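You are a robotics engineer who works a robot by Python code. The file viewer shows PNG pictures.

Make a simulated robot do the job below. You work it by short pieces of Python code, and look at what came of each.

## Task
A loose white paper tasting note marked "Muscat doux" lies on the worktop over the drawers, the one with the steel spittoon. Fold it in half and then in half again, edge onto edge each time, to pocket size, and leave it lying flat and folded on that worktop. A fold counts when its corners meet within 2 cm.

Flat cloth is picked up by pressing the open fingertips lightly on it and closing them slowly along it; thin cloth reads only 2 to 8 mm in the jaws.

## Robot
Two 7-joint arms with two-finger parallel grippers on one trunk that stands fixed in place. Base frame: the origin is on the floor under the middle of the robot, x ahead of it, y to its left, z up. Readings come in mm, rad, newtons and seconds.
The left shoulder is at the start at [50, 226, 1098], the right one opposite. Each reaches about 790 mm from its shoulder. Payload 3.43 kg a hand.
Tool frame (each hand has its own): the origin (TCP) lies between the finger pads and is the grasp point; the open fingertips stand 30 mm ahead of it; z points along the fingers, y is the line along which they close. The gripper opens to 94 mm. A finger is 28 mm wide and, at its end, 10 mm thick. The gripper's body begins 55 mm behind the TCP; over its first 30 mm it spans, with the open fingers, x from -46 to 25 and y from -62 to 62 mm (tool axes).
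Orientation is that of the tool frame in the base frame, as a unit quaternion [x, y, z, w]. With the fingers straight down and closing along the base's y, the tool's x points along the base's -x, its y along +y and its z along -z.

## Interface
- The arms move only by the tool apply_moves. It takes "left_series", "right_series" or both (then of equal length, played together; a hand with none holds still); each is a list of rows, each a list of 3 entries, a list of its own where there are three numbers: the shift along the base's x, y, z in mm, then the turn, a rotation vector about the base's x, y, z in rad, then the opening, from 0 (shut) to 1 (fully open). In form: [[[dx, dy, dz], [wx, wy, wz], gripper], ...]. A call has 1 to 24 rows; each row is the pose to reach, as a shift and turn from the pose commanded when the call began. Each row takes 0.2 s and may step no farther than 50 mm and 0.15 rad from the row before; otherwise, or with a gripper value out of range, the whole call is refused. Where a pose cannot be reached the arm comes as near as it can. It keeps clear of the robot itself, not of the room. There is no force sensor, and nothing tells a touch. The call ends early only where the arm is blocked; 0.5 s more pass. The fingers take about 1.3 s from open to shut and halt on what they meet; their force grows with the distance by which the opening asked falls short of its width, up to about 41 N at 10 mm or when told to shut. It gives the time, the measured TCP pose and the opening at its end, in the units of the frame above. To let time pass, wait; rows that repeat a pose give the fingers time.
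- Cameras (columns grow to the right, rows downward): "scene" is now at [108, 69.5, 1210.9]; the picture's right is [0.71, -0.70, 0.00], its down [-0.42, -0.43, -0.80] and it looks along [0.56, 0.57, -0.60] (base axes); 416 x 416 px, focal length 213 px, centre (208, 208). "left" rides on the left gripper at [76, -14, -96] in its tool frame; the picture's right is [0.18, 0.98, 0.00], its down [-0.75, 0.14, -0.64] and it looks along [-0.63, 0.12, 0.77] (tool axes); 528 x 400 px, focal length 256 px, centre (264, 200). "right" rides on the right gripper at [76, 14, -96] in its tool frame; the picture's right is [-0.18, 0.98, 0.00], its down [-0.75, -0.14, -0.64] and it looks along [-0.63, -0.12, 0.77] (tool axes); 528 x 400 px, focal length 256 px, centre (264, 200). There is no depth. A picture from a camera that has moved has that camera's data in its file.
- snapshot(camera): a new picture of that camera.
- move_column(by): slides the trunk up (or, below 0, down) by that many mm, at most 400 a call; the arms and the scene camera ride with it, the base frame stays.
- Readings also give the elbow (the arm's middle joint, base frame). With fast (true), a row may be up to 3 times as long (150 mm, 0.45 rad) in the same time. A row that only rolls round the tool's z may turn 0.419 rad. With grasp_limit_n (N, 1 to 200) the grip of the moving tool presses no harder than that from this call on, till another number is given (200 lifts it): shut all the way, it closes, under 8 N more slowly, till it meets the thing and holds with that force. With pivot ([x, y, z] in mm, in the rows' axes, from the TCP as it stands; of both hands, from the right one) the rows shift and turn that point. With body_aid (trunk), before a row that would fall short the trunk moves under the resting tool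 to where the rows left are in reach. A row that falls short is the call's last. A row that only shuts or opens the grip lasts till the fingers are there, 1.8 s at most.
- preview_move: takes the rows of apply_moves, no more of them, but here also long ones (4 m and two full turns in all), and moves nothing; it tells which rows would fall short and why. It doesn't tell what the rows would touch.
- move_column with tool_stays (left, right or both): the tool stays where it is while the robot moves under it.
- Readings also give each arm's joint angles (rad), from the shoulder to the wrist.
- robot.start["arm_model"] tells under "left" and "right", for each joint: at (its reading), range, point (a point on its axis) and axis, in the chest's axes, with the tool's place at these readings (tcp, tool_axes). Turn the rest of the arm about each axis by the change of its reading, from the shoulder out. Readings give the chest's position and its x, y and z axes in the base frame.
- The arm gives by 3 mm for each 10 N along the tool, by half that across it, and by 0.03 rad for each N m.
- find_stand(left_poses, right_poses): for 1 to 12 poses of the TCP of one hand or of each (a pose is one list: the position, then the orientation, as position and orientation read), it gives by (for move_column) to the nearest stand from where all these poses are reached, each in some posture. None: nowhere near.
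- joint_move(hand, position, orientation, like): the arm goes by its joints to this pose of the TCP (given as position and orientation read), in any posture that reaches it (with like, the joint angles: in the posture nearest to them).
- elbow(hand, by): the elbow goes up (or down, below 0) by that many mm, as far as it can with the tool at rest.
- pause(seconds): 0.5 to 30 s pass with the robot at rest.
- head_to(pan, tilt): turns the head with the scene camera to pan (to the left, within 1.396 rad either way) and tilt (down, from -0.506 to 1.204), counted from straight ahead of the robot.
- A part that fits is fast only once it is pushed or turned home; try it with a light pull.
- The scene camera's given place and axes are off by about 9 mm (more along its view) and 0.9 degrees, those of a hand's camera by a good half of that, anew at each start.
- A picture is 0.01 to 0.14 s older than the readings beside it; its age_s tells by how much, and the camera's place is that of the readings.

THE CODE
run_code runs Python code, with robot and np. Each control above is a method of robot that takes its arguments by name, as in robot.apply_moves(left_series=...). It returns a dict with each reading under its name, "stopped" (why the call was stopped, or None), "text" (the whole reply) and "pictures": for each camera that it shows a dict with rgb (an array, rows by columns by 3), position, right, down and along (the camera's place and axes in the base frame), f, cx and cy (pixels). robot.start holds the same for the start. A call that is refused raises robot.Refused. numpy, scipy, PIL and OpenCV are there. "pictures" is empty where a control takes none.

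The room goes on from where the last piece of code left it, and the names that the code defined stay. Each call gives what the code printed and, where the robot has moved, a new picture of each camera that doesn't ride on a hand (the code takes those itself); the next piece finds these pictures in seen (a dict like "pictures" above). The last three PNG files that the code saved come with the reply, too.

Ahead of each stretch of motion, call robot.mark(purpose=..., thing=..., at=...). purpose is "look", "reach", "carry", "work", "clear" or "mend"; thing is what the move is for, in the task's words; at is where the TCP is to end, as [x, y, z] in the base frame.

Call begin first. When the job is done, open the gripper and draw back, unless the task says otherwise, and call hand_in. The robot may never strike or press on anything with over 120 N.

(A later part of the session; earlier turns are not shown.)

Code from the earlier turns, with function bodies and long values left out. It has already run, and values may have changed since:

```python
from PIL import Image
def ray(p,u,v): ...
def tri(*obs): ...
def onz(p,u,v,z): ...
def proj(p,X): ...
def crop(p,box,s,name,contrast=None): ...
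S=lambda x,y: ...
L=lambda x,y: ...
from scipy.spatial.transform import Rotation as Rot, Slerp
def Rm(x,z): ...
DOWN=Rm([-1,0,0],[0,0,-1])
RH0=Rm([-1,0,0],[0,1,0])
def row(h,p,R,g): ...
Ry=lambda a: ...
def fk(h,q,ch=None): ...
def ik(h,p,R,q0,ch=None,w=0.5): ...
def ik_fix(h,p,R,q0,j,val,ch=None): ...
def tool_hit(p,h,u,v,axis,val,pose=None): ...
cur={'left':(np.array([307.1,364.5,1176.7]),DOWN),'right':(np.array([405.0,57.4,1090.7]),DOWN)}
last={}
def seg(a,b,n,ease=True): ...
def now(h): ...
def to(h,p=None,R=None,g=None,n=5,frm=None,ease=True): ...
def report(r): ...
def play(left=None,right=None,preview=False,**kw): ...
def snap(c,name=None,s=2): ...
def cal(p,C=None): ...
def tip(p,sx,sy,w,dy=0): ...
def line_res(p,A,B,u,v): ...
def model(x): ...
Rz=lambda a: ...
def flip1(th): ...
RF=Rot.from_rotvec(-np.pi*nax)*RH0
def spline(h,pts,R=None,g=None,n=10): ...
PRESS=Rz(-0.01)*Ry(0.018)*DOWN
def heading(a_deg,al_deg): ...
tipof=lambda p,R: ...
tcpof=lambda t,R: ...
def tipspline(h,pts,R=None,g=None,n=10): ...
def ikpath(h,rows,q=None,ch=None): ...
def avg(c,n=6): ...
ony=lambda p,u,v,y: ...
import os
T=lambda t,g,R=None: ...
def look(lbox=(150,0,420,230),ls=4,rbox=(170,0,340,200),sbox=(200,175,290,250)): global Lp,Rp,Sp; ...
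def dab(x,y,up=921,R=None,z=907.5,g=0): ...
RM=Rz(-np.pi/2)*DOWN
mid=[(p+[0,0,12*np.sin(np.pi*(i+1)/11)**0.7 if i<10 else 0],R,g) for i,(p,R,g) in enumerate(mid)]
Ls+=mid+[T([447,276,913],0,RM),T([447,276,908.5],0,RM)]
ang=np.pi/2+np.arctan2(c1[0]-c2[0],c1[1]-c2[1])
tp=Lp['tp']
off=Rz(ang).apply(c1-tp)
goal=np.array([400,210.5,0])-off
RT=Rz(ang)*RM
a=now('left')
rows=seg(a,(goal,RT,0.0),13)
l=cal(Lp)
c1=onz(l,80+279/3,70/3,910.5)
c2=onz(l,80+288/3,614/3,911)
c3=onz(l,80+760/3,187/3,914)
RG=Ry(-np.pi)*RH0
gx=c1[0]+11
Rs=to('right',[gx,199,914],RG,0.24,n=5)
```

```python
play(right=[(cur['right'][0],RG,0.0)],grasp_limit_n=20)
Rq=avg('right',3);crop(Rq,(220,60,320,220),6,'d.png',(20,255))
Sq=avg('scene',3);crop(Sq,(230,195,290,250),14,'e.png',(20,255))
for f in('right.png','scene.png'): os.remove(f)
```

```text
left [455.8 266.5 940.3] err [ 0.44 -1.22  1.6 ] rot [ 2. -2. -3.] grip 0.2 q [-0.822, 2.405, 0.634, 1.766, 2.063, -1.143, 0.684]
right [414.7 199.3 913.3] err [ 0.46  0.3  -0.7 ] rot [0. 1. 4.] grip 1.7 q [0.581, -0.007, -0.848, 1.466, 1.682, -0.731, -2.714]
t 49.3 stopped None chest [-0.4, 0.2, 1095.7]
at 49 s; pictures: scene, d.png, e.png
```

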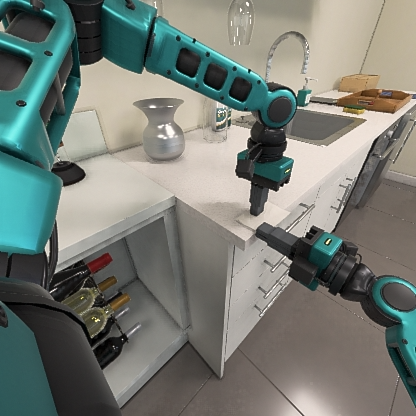

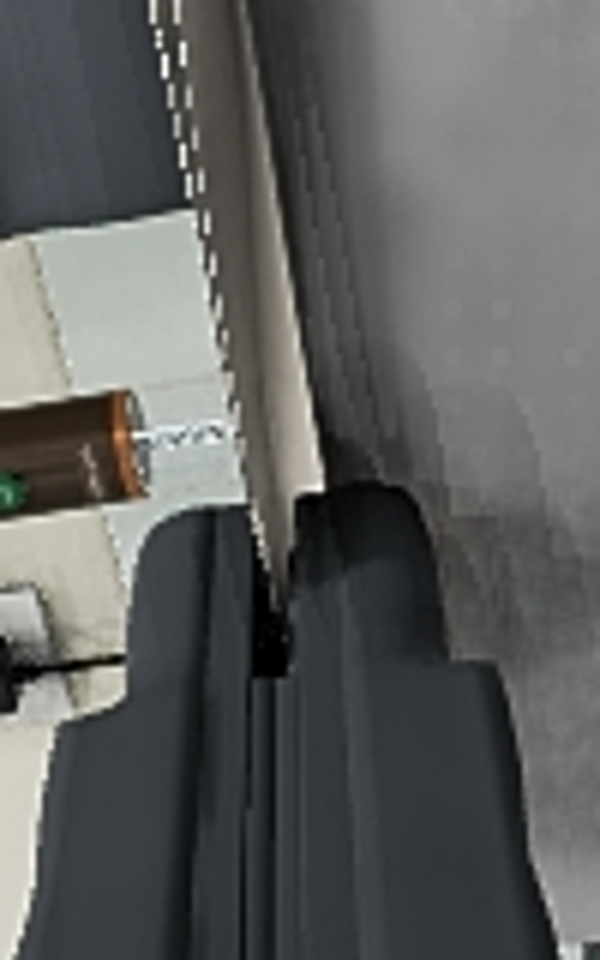

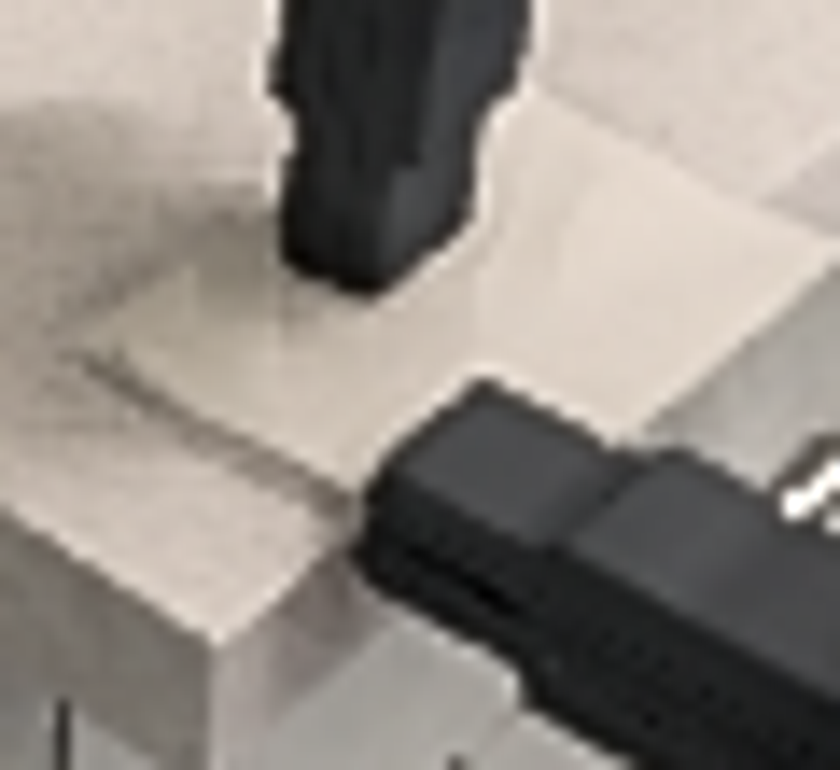

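```python
PIN2=Ry(-0.02)*DOWN
robot.mark(purpose='reach',thing='tasting note',at=[517,295,945])
Ls=tipspline('left',[[457,269,922],[485,283,932],[512,294,926],[517,295,919]],PIN2,0.0,n=8)
Rs=[now('right')]*2;Rs+=to('right',[415,200,927],Ry(0.15)*RG,n=2);Rs+=to('right',[416.5,215.5,928.5],Ry(0.27)*RG,n=3,frm=Rs[-1])
play(Ls,Rs)
look(lbox=(80,0,420,240),ls=3,sbox=(200,170,300,255))
```

```text
left [517.6 293.4 948.1] err [ 1.2  -1.6  -0.89] rot [-2. -2.  2.] grip 0.2 q [-0.939, 2.463, 0.682, 1.47, 2.119, -1.201, 0.475]
right [417.8 215.9 929.2] err [1.3 0.4 0.7] rot [-1.  1.  4.] grip 1.7 q [0.637, -0.033, -0.887, 1.44, 1.679, -0.693, -2.402]
t 52.0 stopped None chest [0.7, -0.6, 1096.1]
at 52 s; pictures: scene, a.png, b.png, c.png
```

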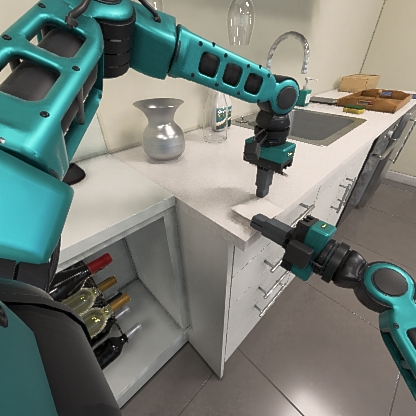

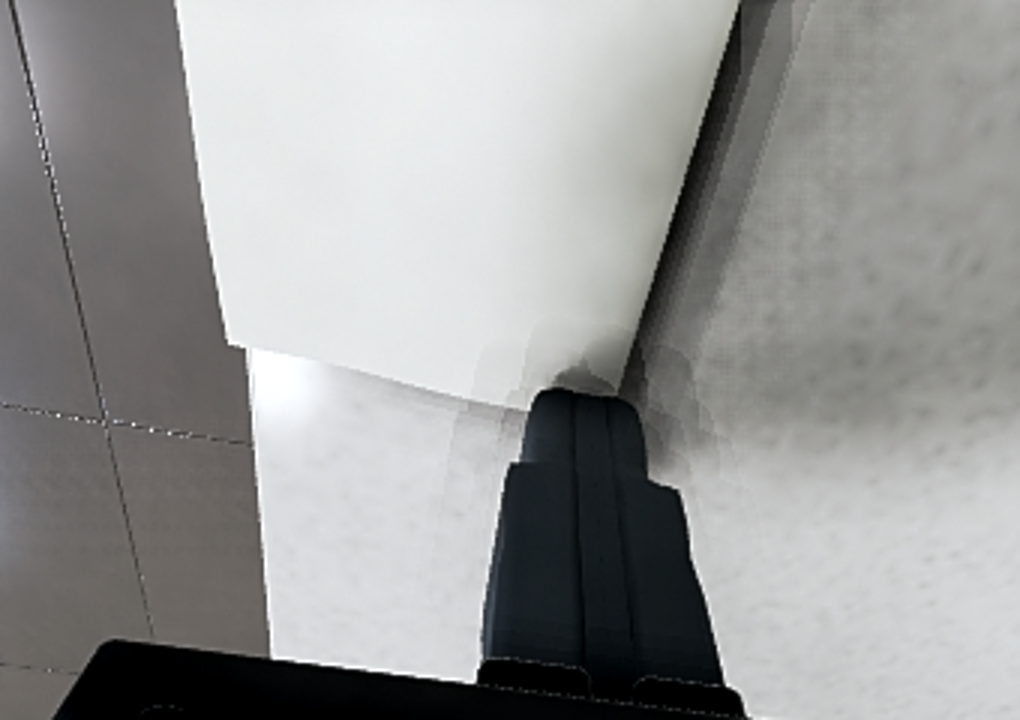

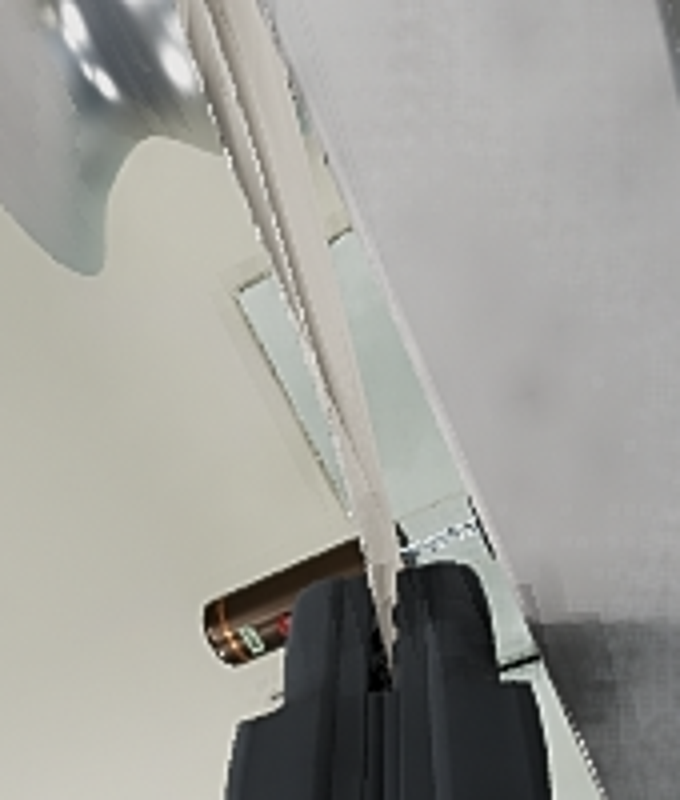

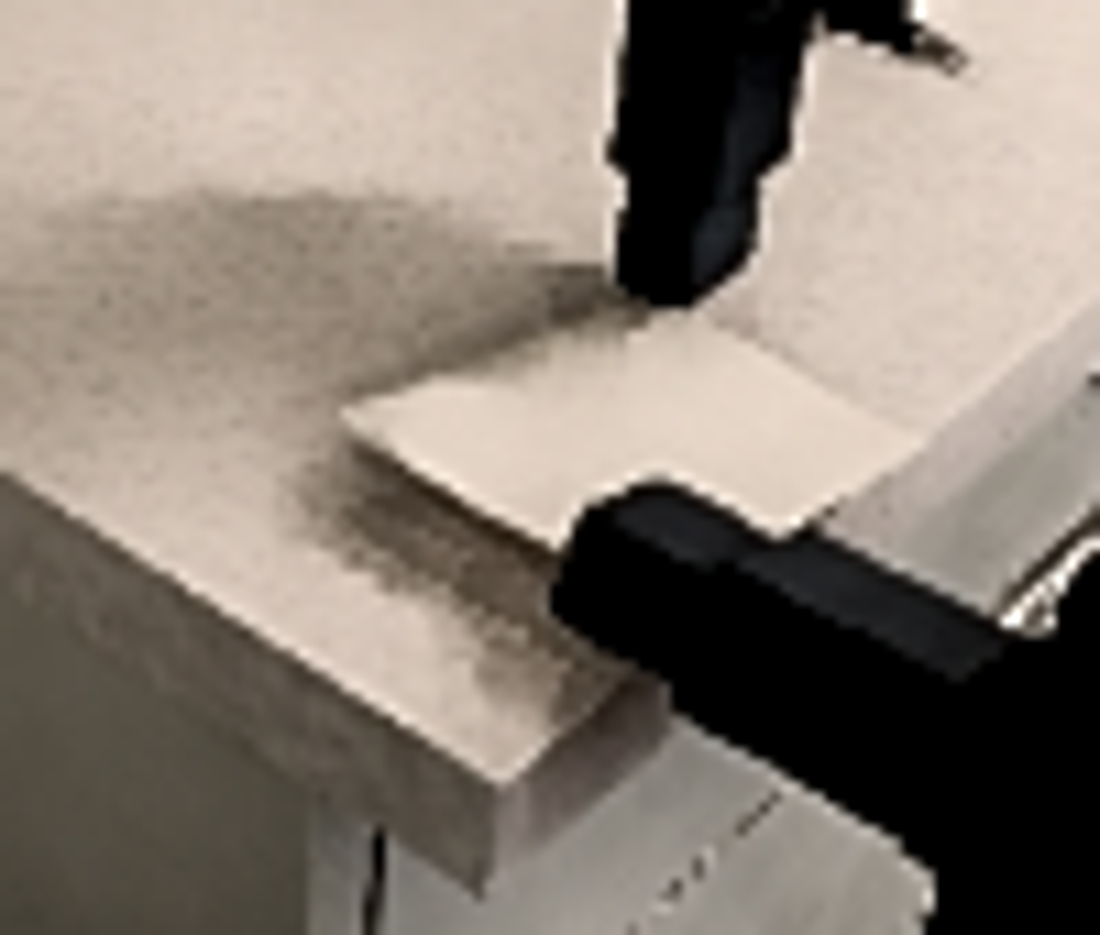

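```python
l=cal(Lp);s_=cal(Sp)
print('far front',[onz(l,80+229/3,343/3,z) for z in(910.5,913)])
print('far edge',[onz(l,80+528/3,412/3,z) for z in(911,915)],tri((l,80+528/3,412/3),(s_,200+718/11,170+322/11)))
print('crease',[onz(l,80+618/3,395/3,z) for z in(911,914)],[onz(l,80+741/3,0,z) for z in(918,922)])
print('toe',[tool_hit(l,'left',80+u/3,v/3,2,30,(Lp['tp'],Lp['tR'])) for u,v in[(545,390),(578,392),(620,397)]],tipof(Lp['tp'],Lp['tR']))
print('moving crease corner',[onz(s_,200+340/11,170+412/11,z) for z in(925,930,935)])
```

```text
far front [array([508.21, 227.54, 910.5 ]), array([506.99, 228.4 , 913.  ])]
far edge [array([511.85, 285.42, 911.  ]), array([509.79, 285.15, 915.  ])] (array([511.8 , 284.3 , 912.97]), [1.3, 1.3])
crease [array([505.01, 302.35, 911.  ]), array([503.6 , 301.79, 914.  ])] [array([441.59, 303.72, 918.  ]), array([441.52, 302.89, 922.  ])]
toe [array([14.96, -5.94, 30.  ]), array([15.65,  0.23, 30.  ]), array([16.06,  8.25, 30.  ])] [518.26 293.34 918.11]
moving crease corner [array([416.38, 310.98, 925.  ]), array([411.04, 306.73, 930.  ]), array([405.69, 302.48, 935.  ])]
at 52 s; pictures: none, as the robot has not moved
```

```python
XF=457.3
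def flip2(th):
    ex=np.interp(th,[0.27,0.8,1.6,2.7],[6,3,1.5,1.0])
    return (np.array([XF-41.5*np.cos(th)-0.5,215.5,911.5+41.5*np.sin(th)+ex]),Ry(th)*RG,0.0)
robot.mark(purpose='work',thing='tasting note',at=[495,216,930])
Ls=[T([518.3,297,912],0,PIN2),T([518.3,297,908.3],0,PIN2)]
Rs=[now('right')]*2+[flip2(t) for t in np.r_[0.35,np.linspace(0.48,1.45,8)]]
play(Ls,Rs)
look(lbox=(80,0,420,240),ls=3,rbox=(150,0,400,200),sbox=(200,165,300,250))
```

```text
left [519.2 296.1 940.5] err [ 1.5  -0.9   2.21] rot [-4. -2.  2.] grip 0.2 q [-0.958, 2.463, 0.682, 1.459, 2.117, -1.187, 0.468]
right [450.9 216.3 952.3] err [-0.9   0.8  -2.18] rot [-3. -0. -1.] grip 1.7 q [0.764, -0.049, -0.887, 1.33, 1.782, -0.703, -1.241]
t 55.4 stopped None chest [-0.7, -0.5, 1098.6]
at 55 s; pictures: scene, a.png, b.png, c.png
```

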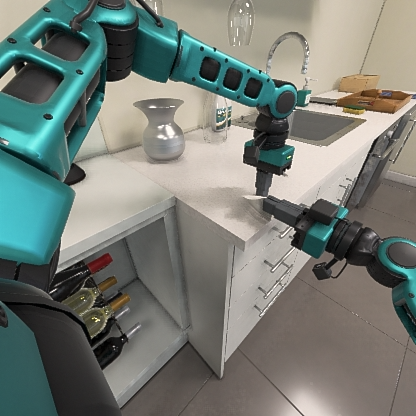

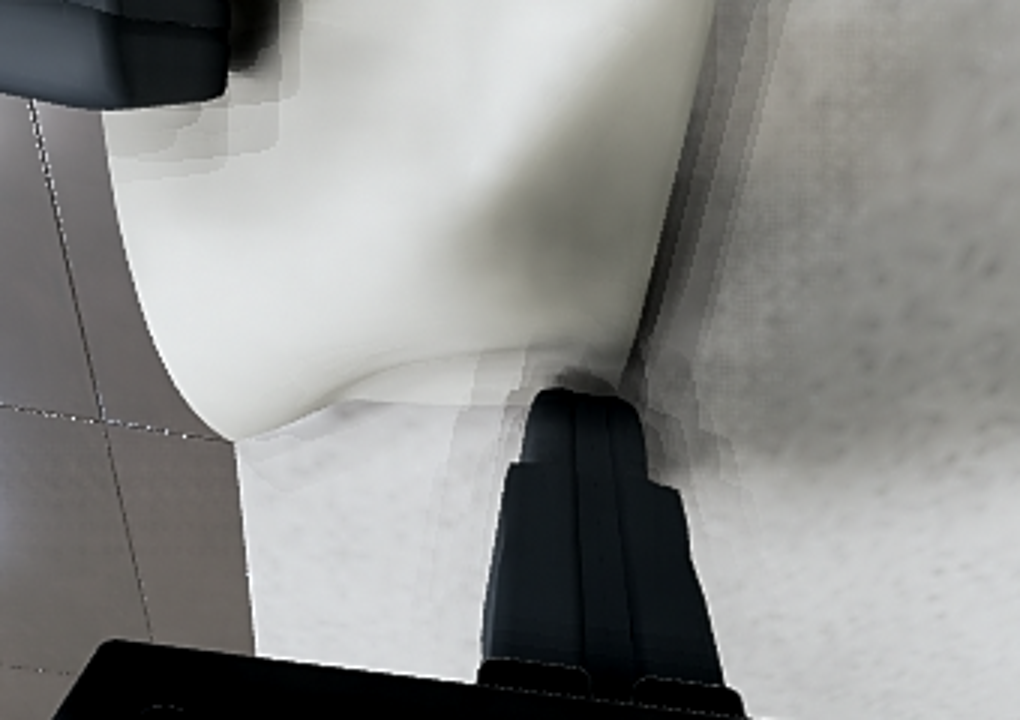

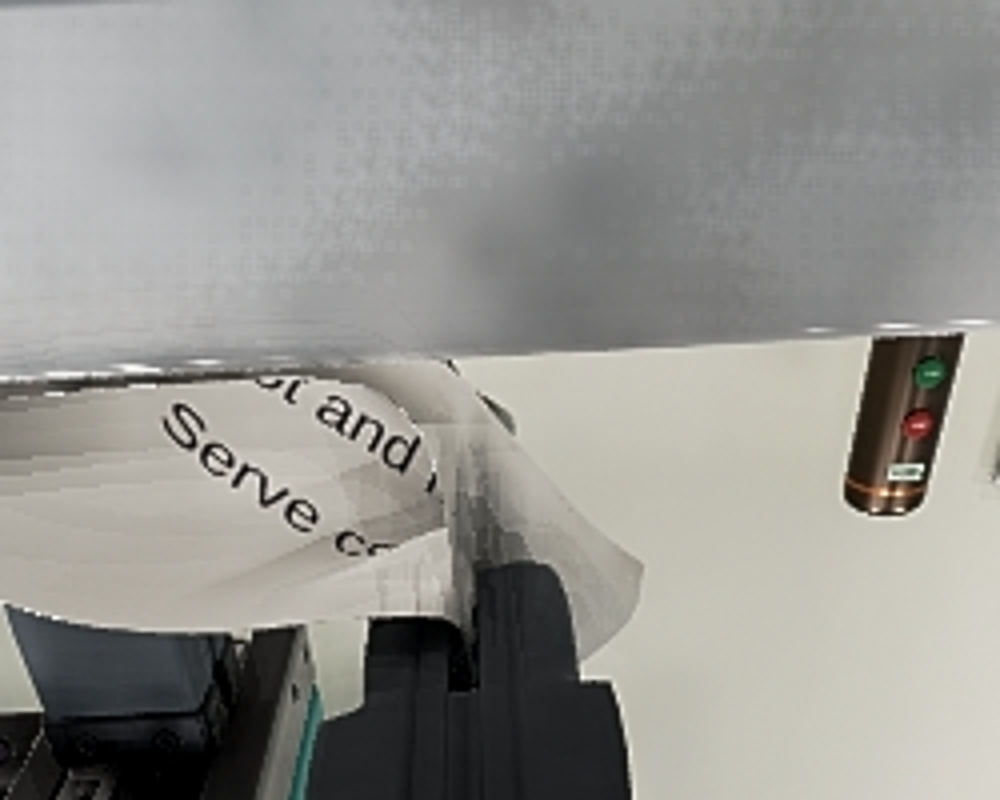

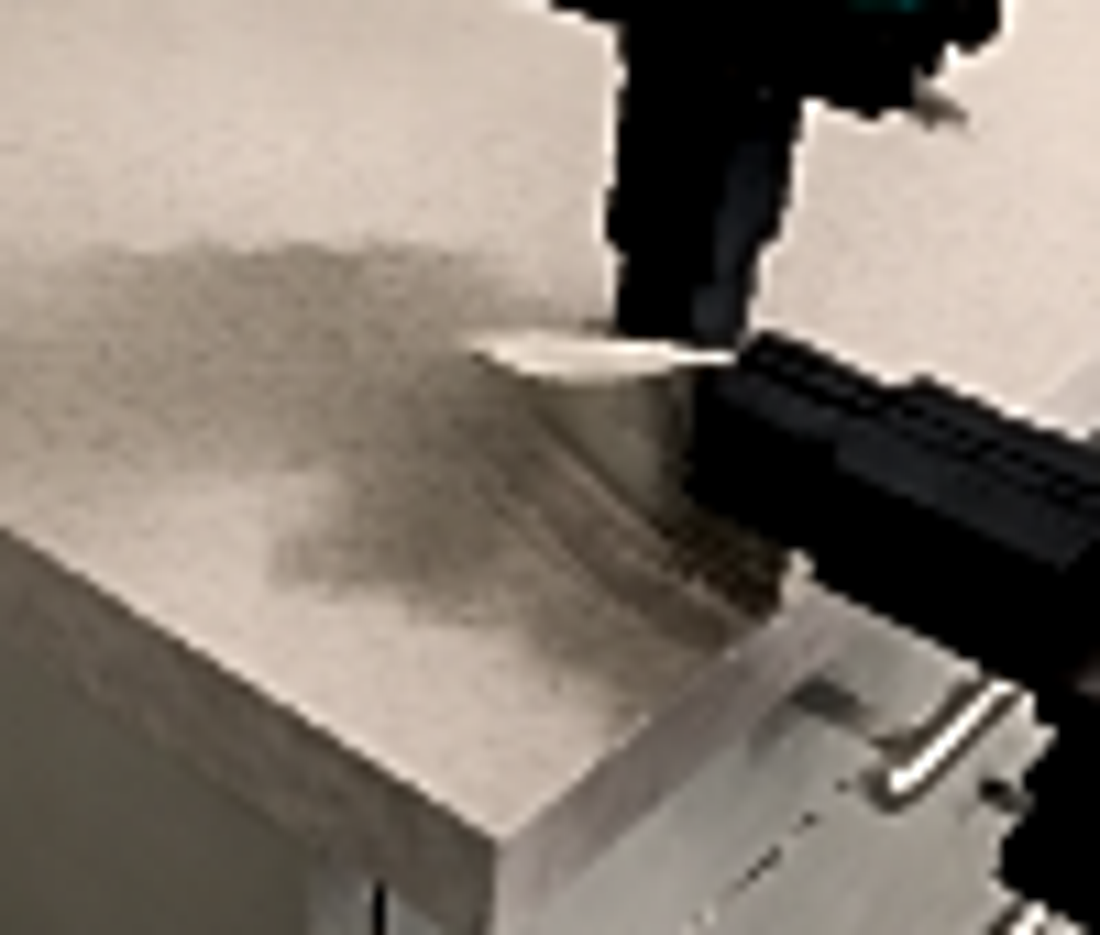

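```python
for p,n in((Lp,'a.png'),(Rp,'b.png')): Image.fromarray(p['rgb'].astype(np.uint8)).resize((1056,800),Image.LANCZOS).save(n)
crop(Sp,(225,175,300,235),14,'c.png',(30,255))
l=cal(Lp);s_=cal(Sp);r_=cal(Rp)
print('moving crease corner',tri((s_,200+468/11,165+345/11),(r_,150+643/4,568/4)))
```

```text
moving crease corner (array([422.59, 287.27, 962.7 ]), [0.1, 0.1])
at 55 s; pictures: a.png, b.png, c.png
```

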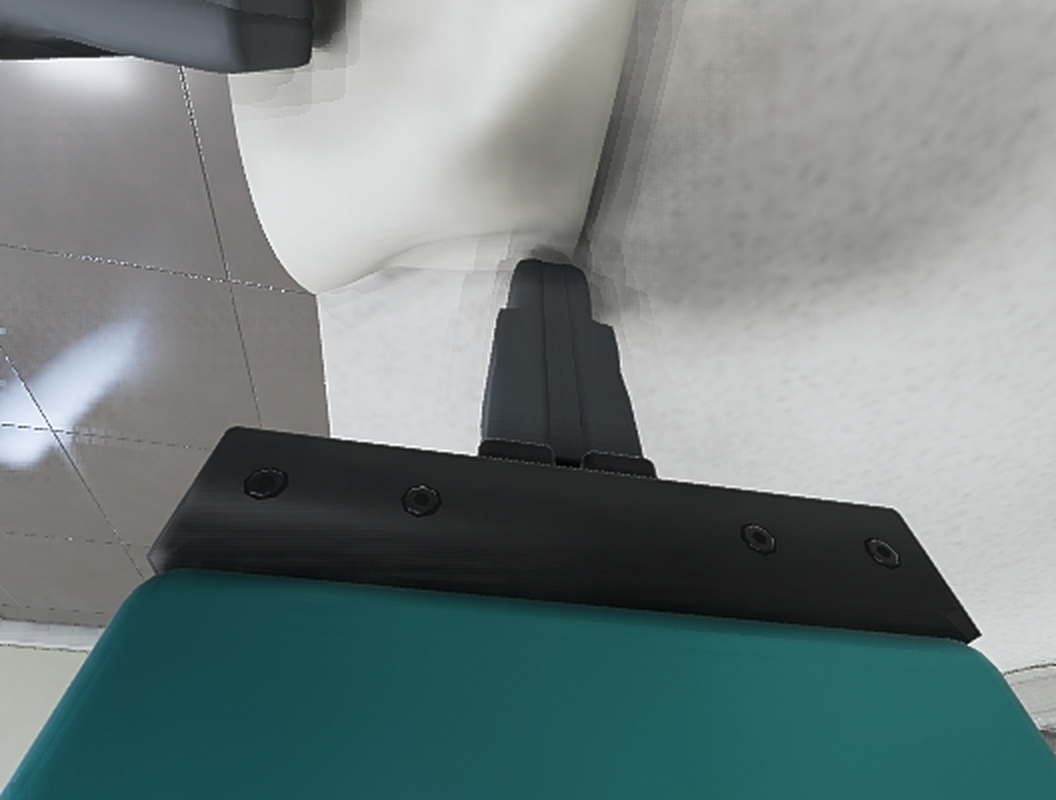

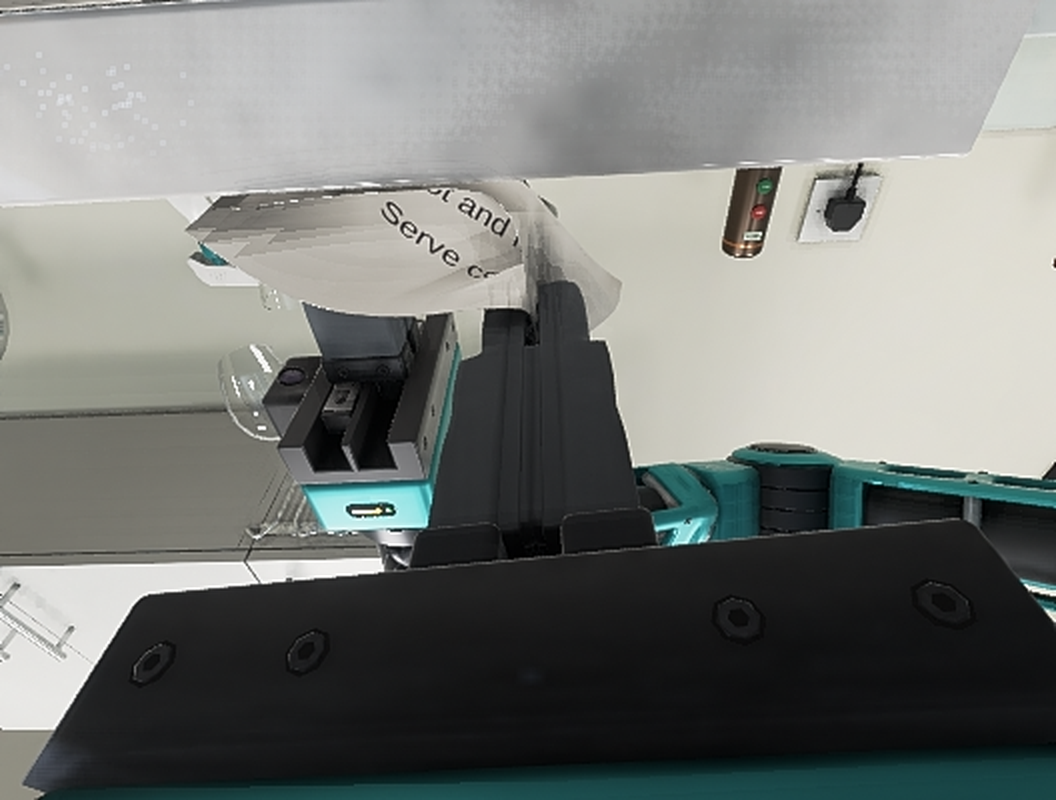

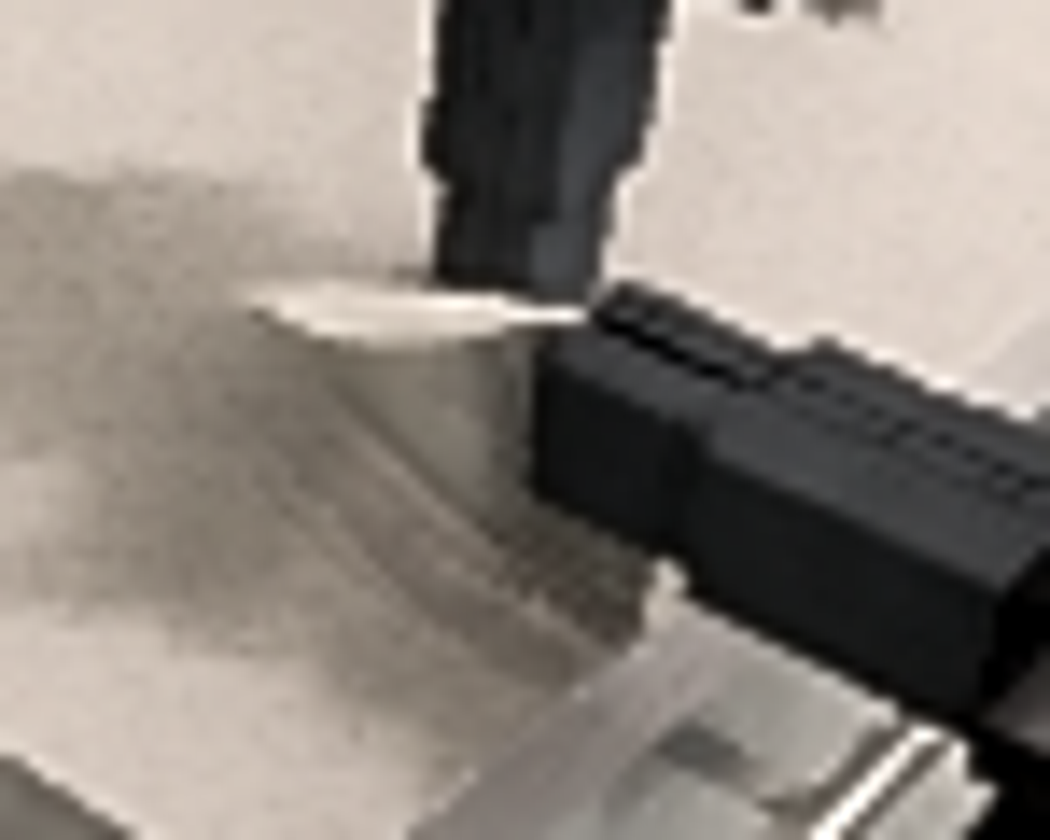

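```python
robot.mark(purpose='mend',thing='tasting note',at=[417,216,928])
play(right=[flip2(t) for t in np.linspace(1.33,0.27,9)])
look(lbox=(80,0,420,240),ls=3,rbox=(150,0,400,200),sbox=(200,165,300,250))
```

```text
left [519.1 296.  940.5] err [ 1.4  -1.    2.21] rot [-4. -2.  2.] grip 0.2 q [-0.958, 2.463, 0.682, 1.459, 2.117, -1.187, 0.466]
right [416.6 215.6 927.5] err [-0.2   0.1  -1.07] rot [-2. -2. -7.] grip 1.7 q [0.623, -0.042, -0.874, 1.442, 1.653, -0.696, -2.395]
t 57.6 stopped None chest [-0.5, -0.4, 1098.7]
at 58 s; pictures: scene, a.png, b.png, c.png
```

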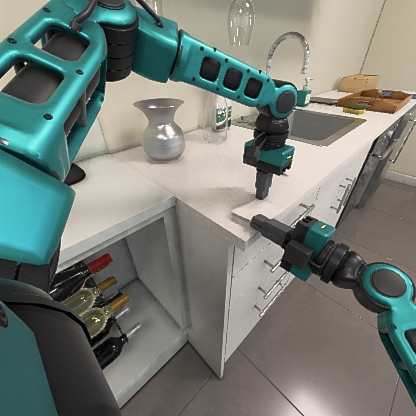

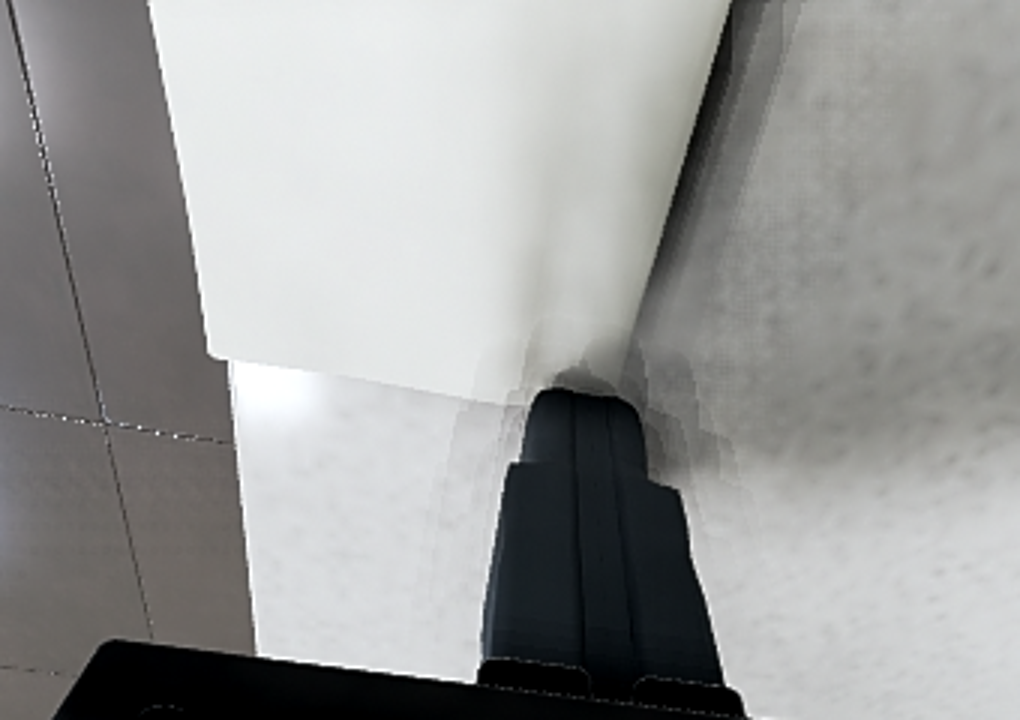

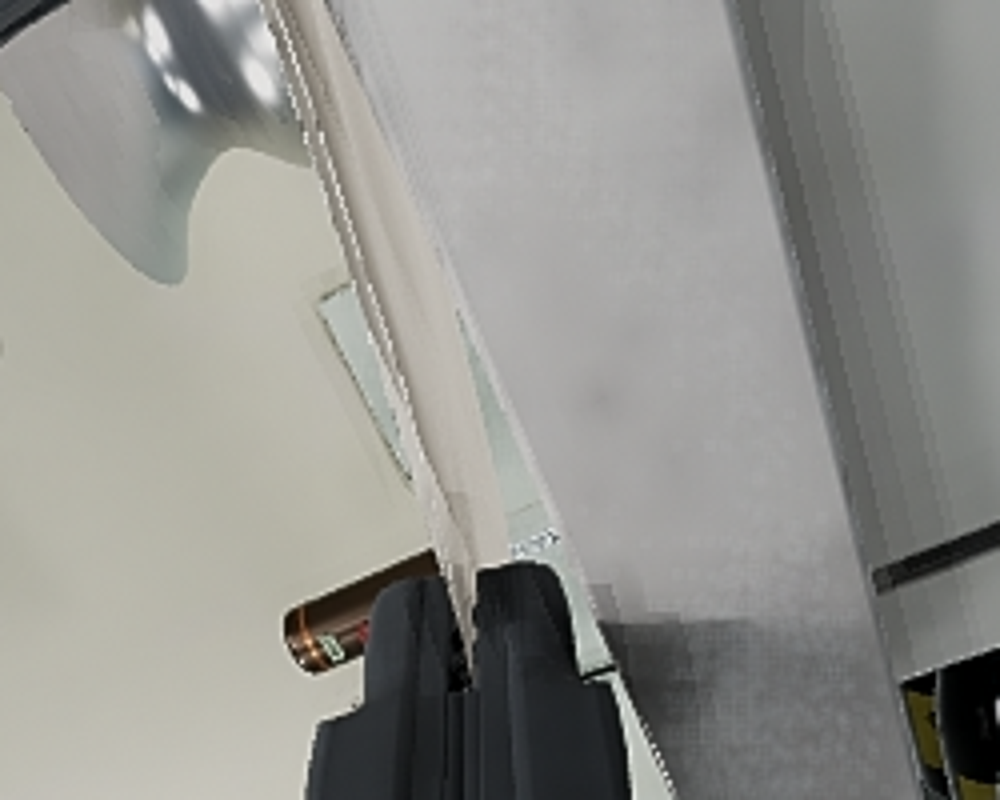

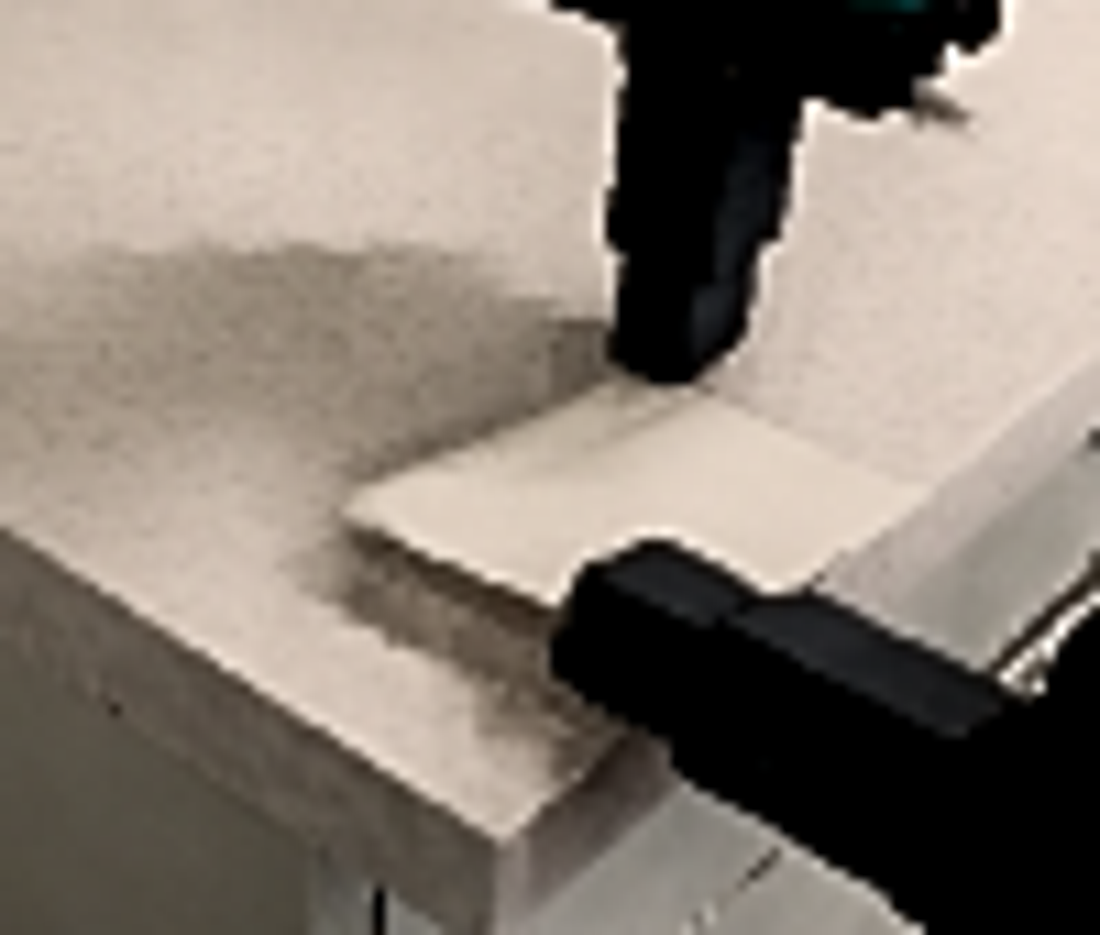

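```python
l=cal(Lp)
print('crease',onz(l,80+625/3,385/3,911),[onz(l,80+731/3,0,z) for z in(915,919)],'far edge',onz(l,80+525/3,407/3,911),onz(l,80+208/3,354/3,911))
def low(c,R,g): return (np.array(c,float)-R.apply([0,g*47+12,30]),R,g)
def lowof(p,R,g): return np.array(p)+R.apply([0,g*47+12,30])
def lowspline(pts,R,g,n):
    a=now('left');keep=cur['left'];cur['left']=(lowof(*a),a[1])
    out=spline('left',pts,R,g,n);cur['left']=keep
    return [low(c,R_,g_) for c,R_,g_ in out]
for al in(33,37,42):
    RC=heading(0,al)[2]
    Ls=lowspline([[517,308,925],[500,303,935],[486,296,926]],RC,0.85,10)+[low([485,295,908],RC,.85),low([485,325,925],RC,.85)]
    print(al,robot.preview_move(left_series=[row('left',*x) for x in Ls])['text'],ikpath('left',Ls[:-1]))
```

```text
crease [503.13 303.05 911.  ] [array([445.55, 302.87, 915.  ]), array([445.47, 302.1 , 919.  ])] far edge [510.88 285.49 911.  ] [510.94 227.58 911.  ]
33 left hand would fall short: row 11 (row 11: joint 1, 5 at its end (1 is at the shoulder); short by 10.0 mm and 0.0 rad; another posture of the arm reaches the last pose; with body_aid the robot looks for a place from which the rows are in reach) (array([-1.15,  2.06,  0.88,  1.38,  2.86, -1.26, -0.13]), np.float64(4.945297035276185))
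37 every row is in reach (array([-1.15,  2.08,  0.9 ,  1.39,  2.8 , -1.24, -0.08]), np.float64(0.00023167633745221366))
42 every row is in reach (array([-1.15,  2.08,  0.95,  1.43,  2.67, -1.22,  0.02]), np.float64(7.122081107234565e-05))
at 58 s; pictures: scene
```

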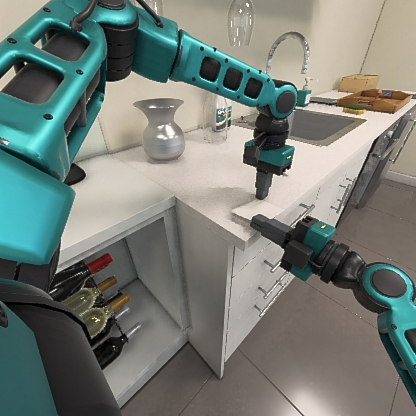

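```python
RC=heading(0,38)[2]
Ls=lowspline([[517,308,925],[500,303,935],[485,297,924]],RC,0.9,10)+[low([484,296.5,915],RC,.9),low([484,296.5,909.5],RC,.9)]
robot.mark(purpose='reach',thing='tasting note',at=list(map(float,Ls[-1][0].round())))
play(Ls)
print('contact point',lowof(np.array(last['left_position']),Rot.from_quat(last['left_orientation']),last['left_grip_width']/94))
look(lbox=(150,0,480,240),ls=3,rbox=(150,0,400,200),sbox=(200,150,310,250))
```

```text
left [484.8 285.5 971.8] err [ 0.8  -1.21  1.04] rot [-1.  3.  5.] grip 84.5 q [-1.168, 2.068, 0.941, 1.401, 2.752, -1.239, -0.037]
right [416.4 215.5 927.6] err [-0.4   0.   -0.97] rot [-5.  2. -2.] grip 1.7 q [0.623, -0.04, -0.873, 1.44, 1.656, -0.7, -2.395]
t 60.4 stopped None chest [1.0, 0.3, 1099.1]
contact point [484.59 295.2  910.57]
at 60 s; pictures: scene, a.png, b.png, c.png
```

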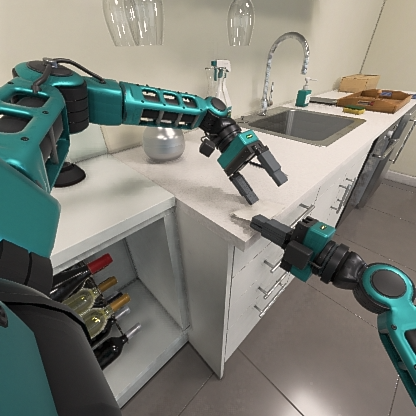

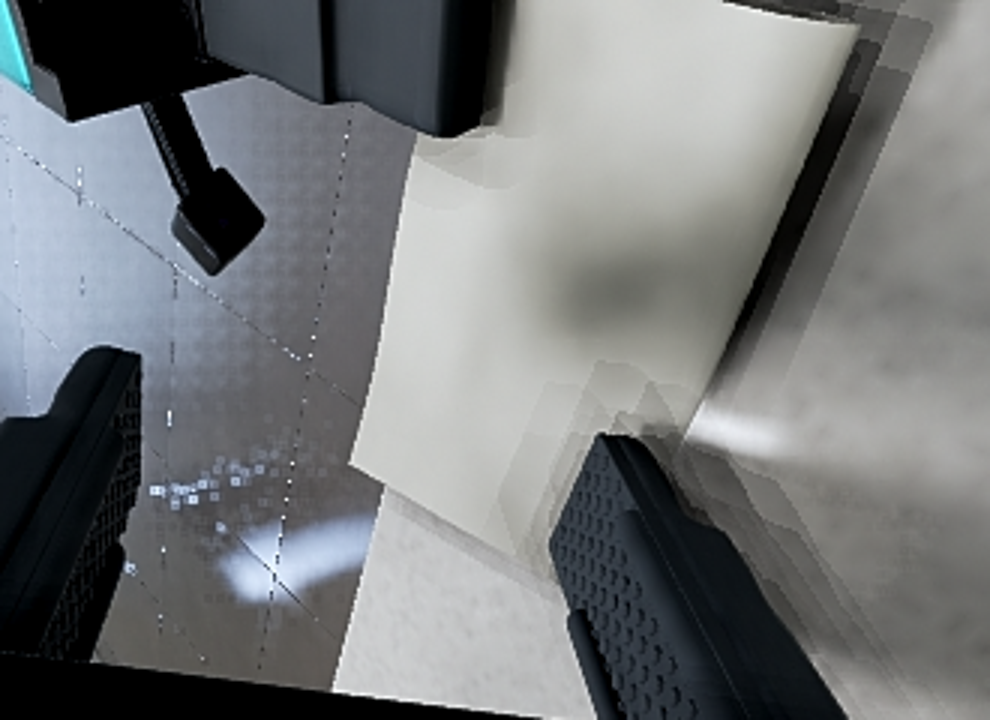

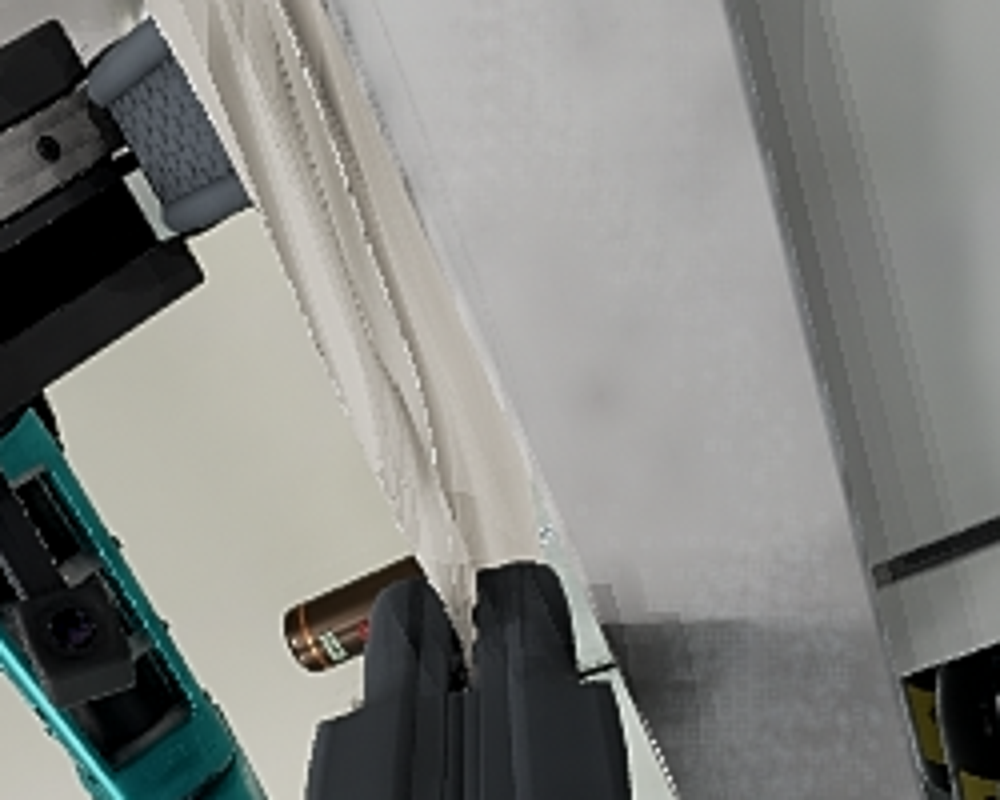

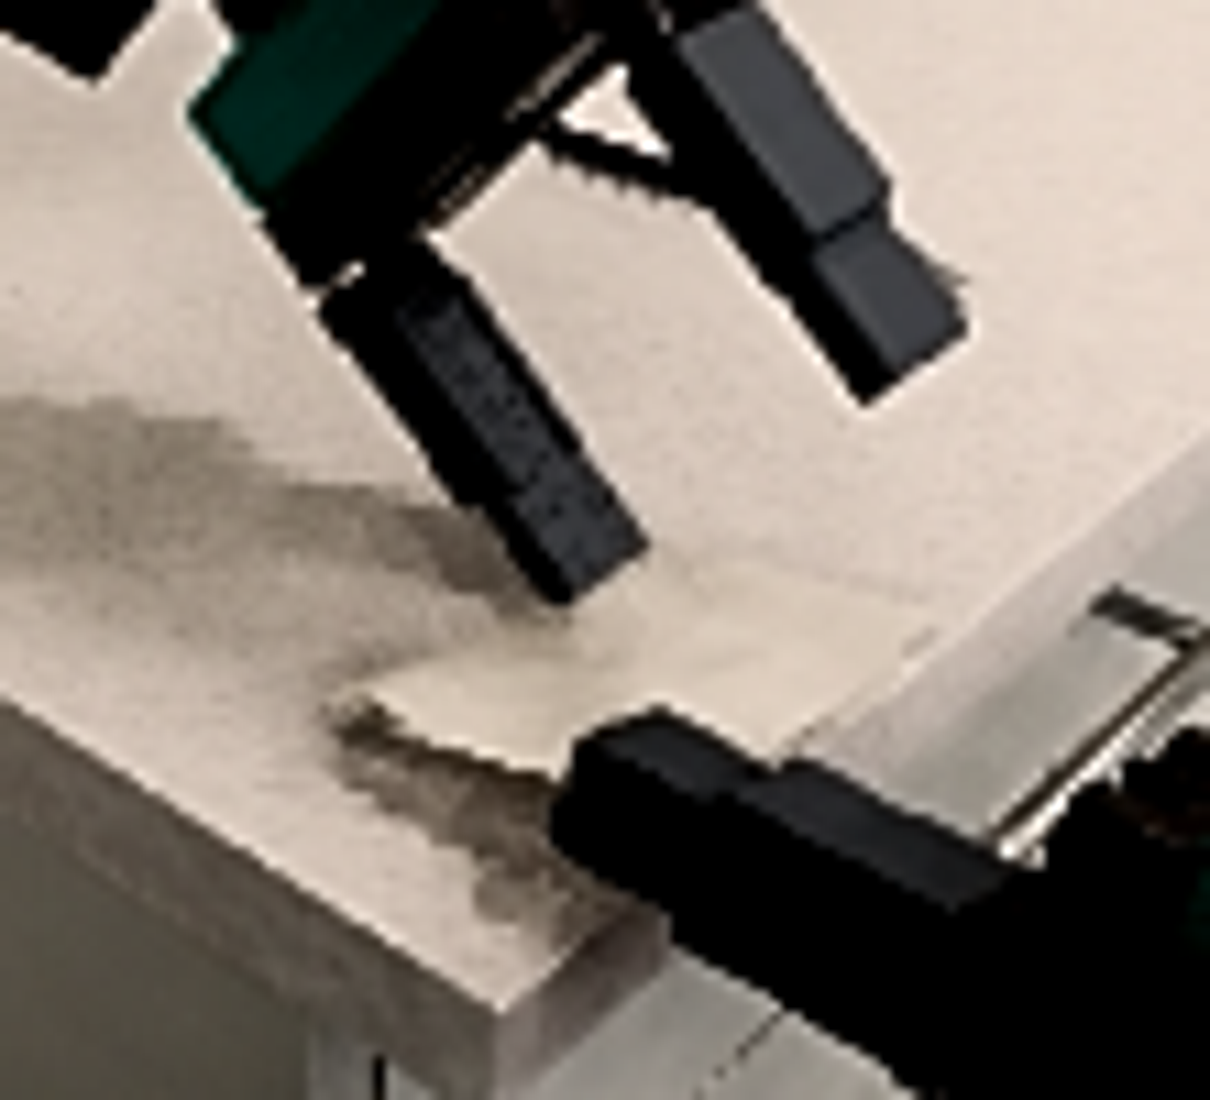

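```python
robot.mark(purpose='work',thing='tasting note',at=[495,216,930])
Ls=[low([484,296.5,906.5],RC,.9)]
Rs=[now('right')]+[flip2(t) for t in (0.34,0.46,0.6,0.75,0.9)]
play(Ls,Rs)
print('contact point',lowof(np.array(last['left_position']),Rot.from_quat(last['left_orientation']),last['left_grip_width']/94))
look(lbox=(150,0,480,240),ls=3,rbox=(100,0,380,200),sbox=(215,170,305,245))
```

```text
left [484.7 285.7 971.5] err [ 0.7  -1.01  3.74] rot [ 1. -2.  5.] grip 84.1 q [-1.166, 2.066, 0.941, 1.403, 2.751, -1.237, -0.037]
right [430.9 215.2 945.3] err [-0.1  -0.3  -1.52] rot [ 3.  1. -4.] grip 1.7 q [0.695, -0.038, -0.881, 1.41, 1.705, -0.693, -1.752]
t 62.1 stopped None chest [0.0, -0.1, 1098.4]
contact point [484.76 295.39 910.45]
at 62 s; pictures: scene, a.png, b.png, c.png
```

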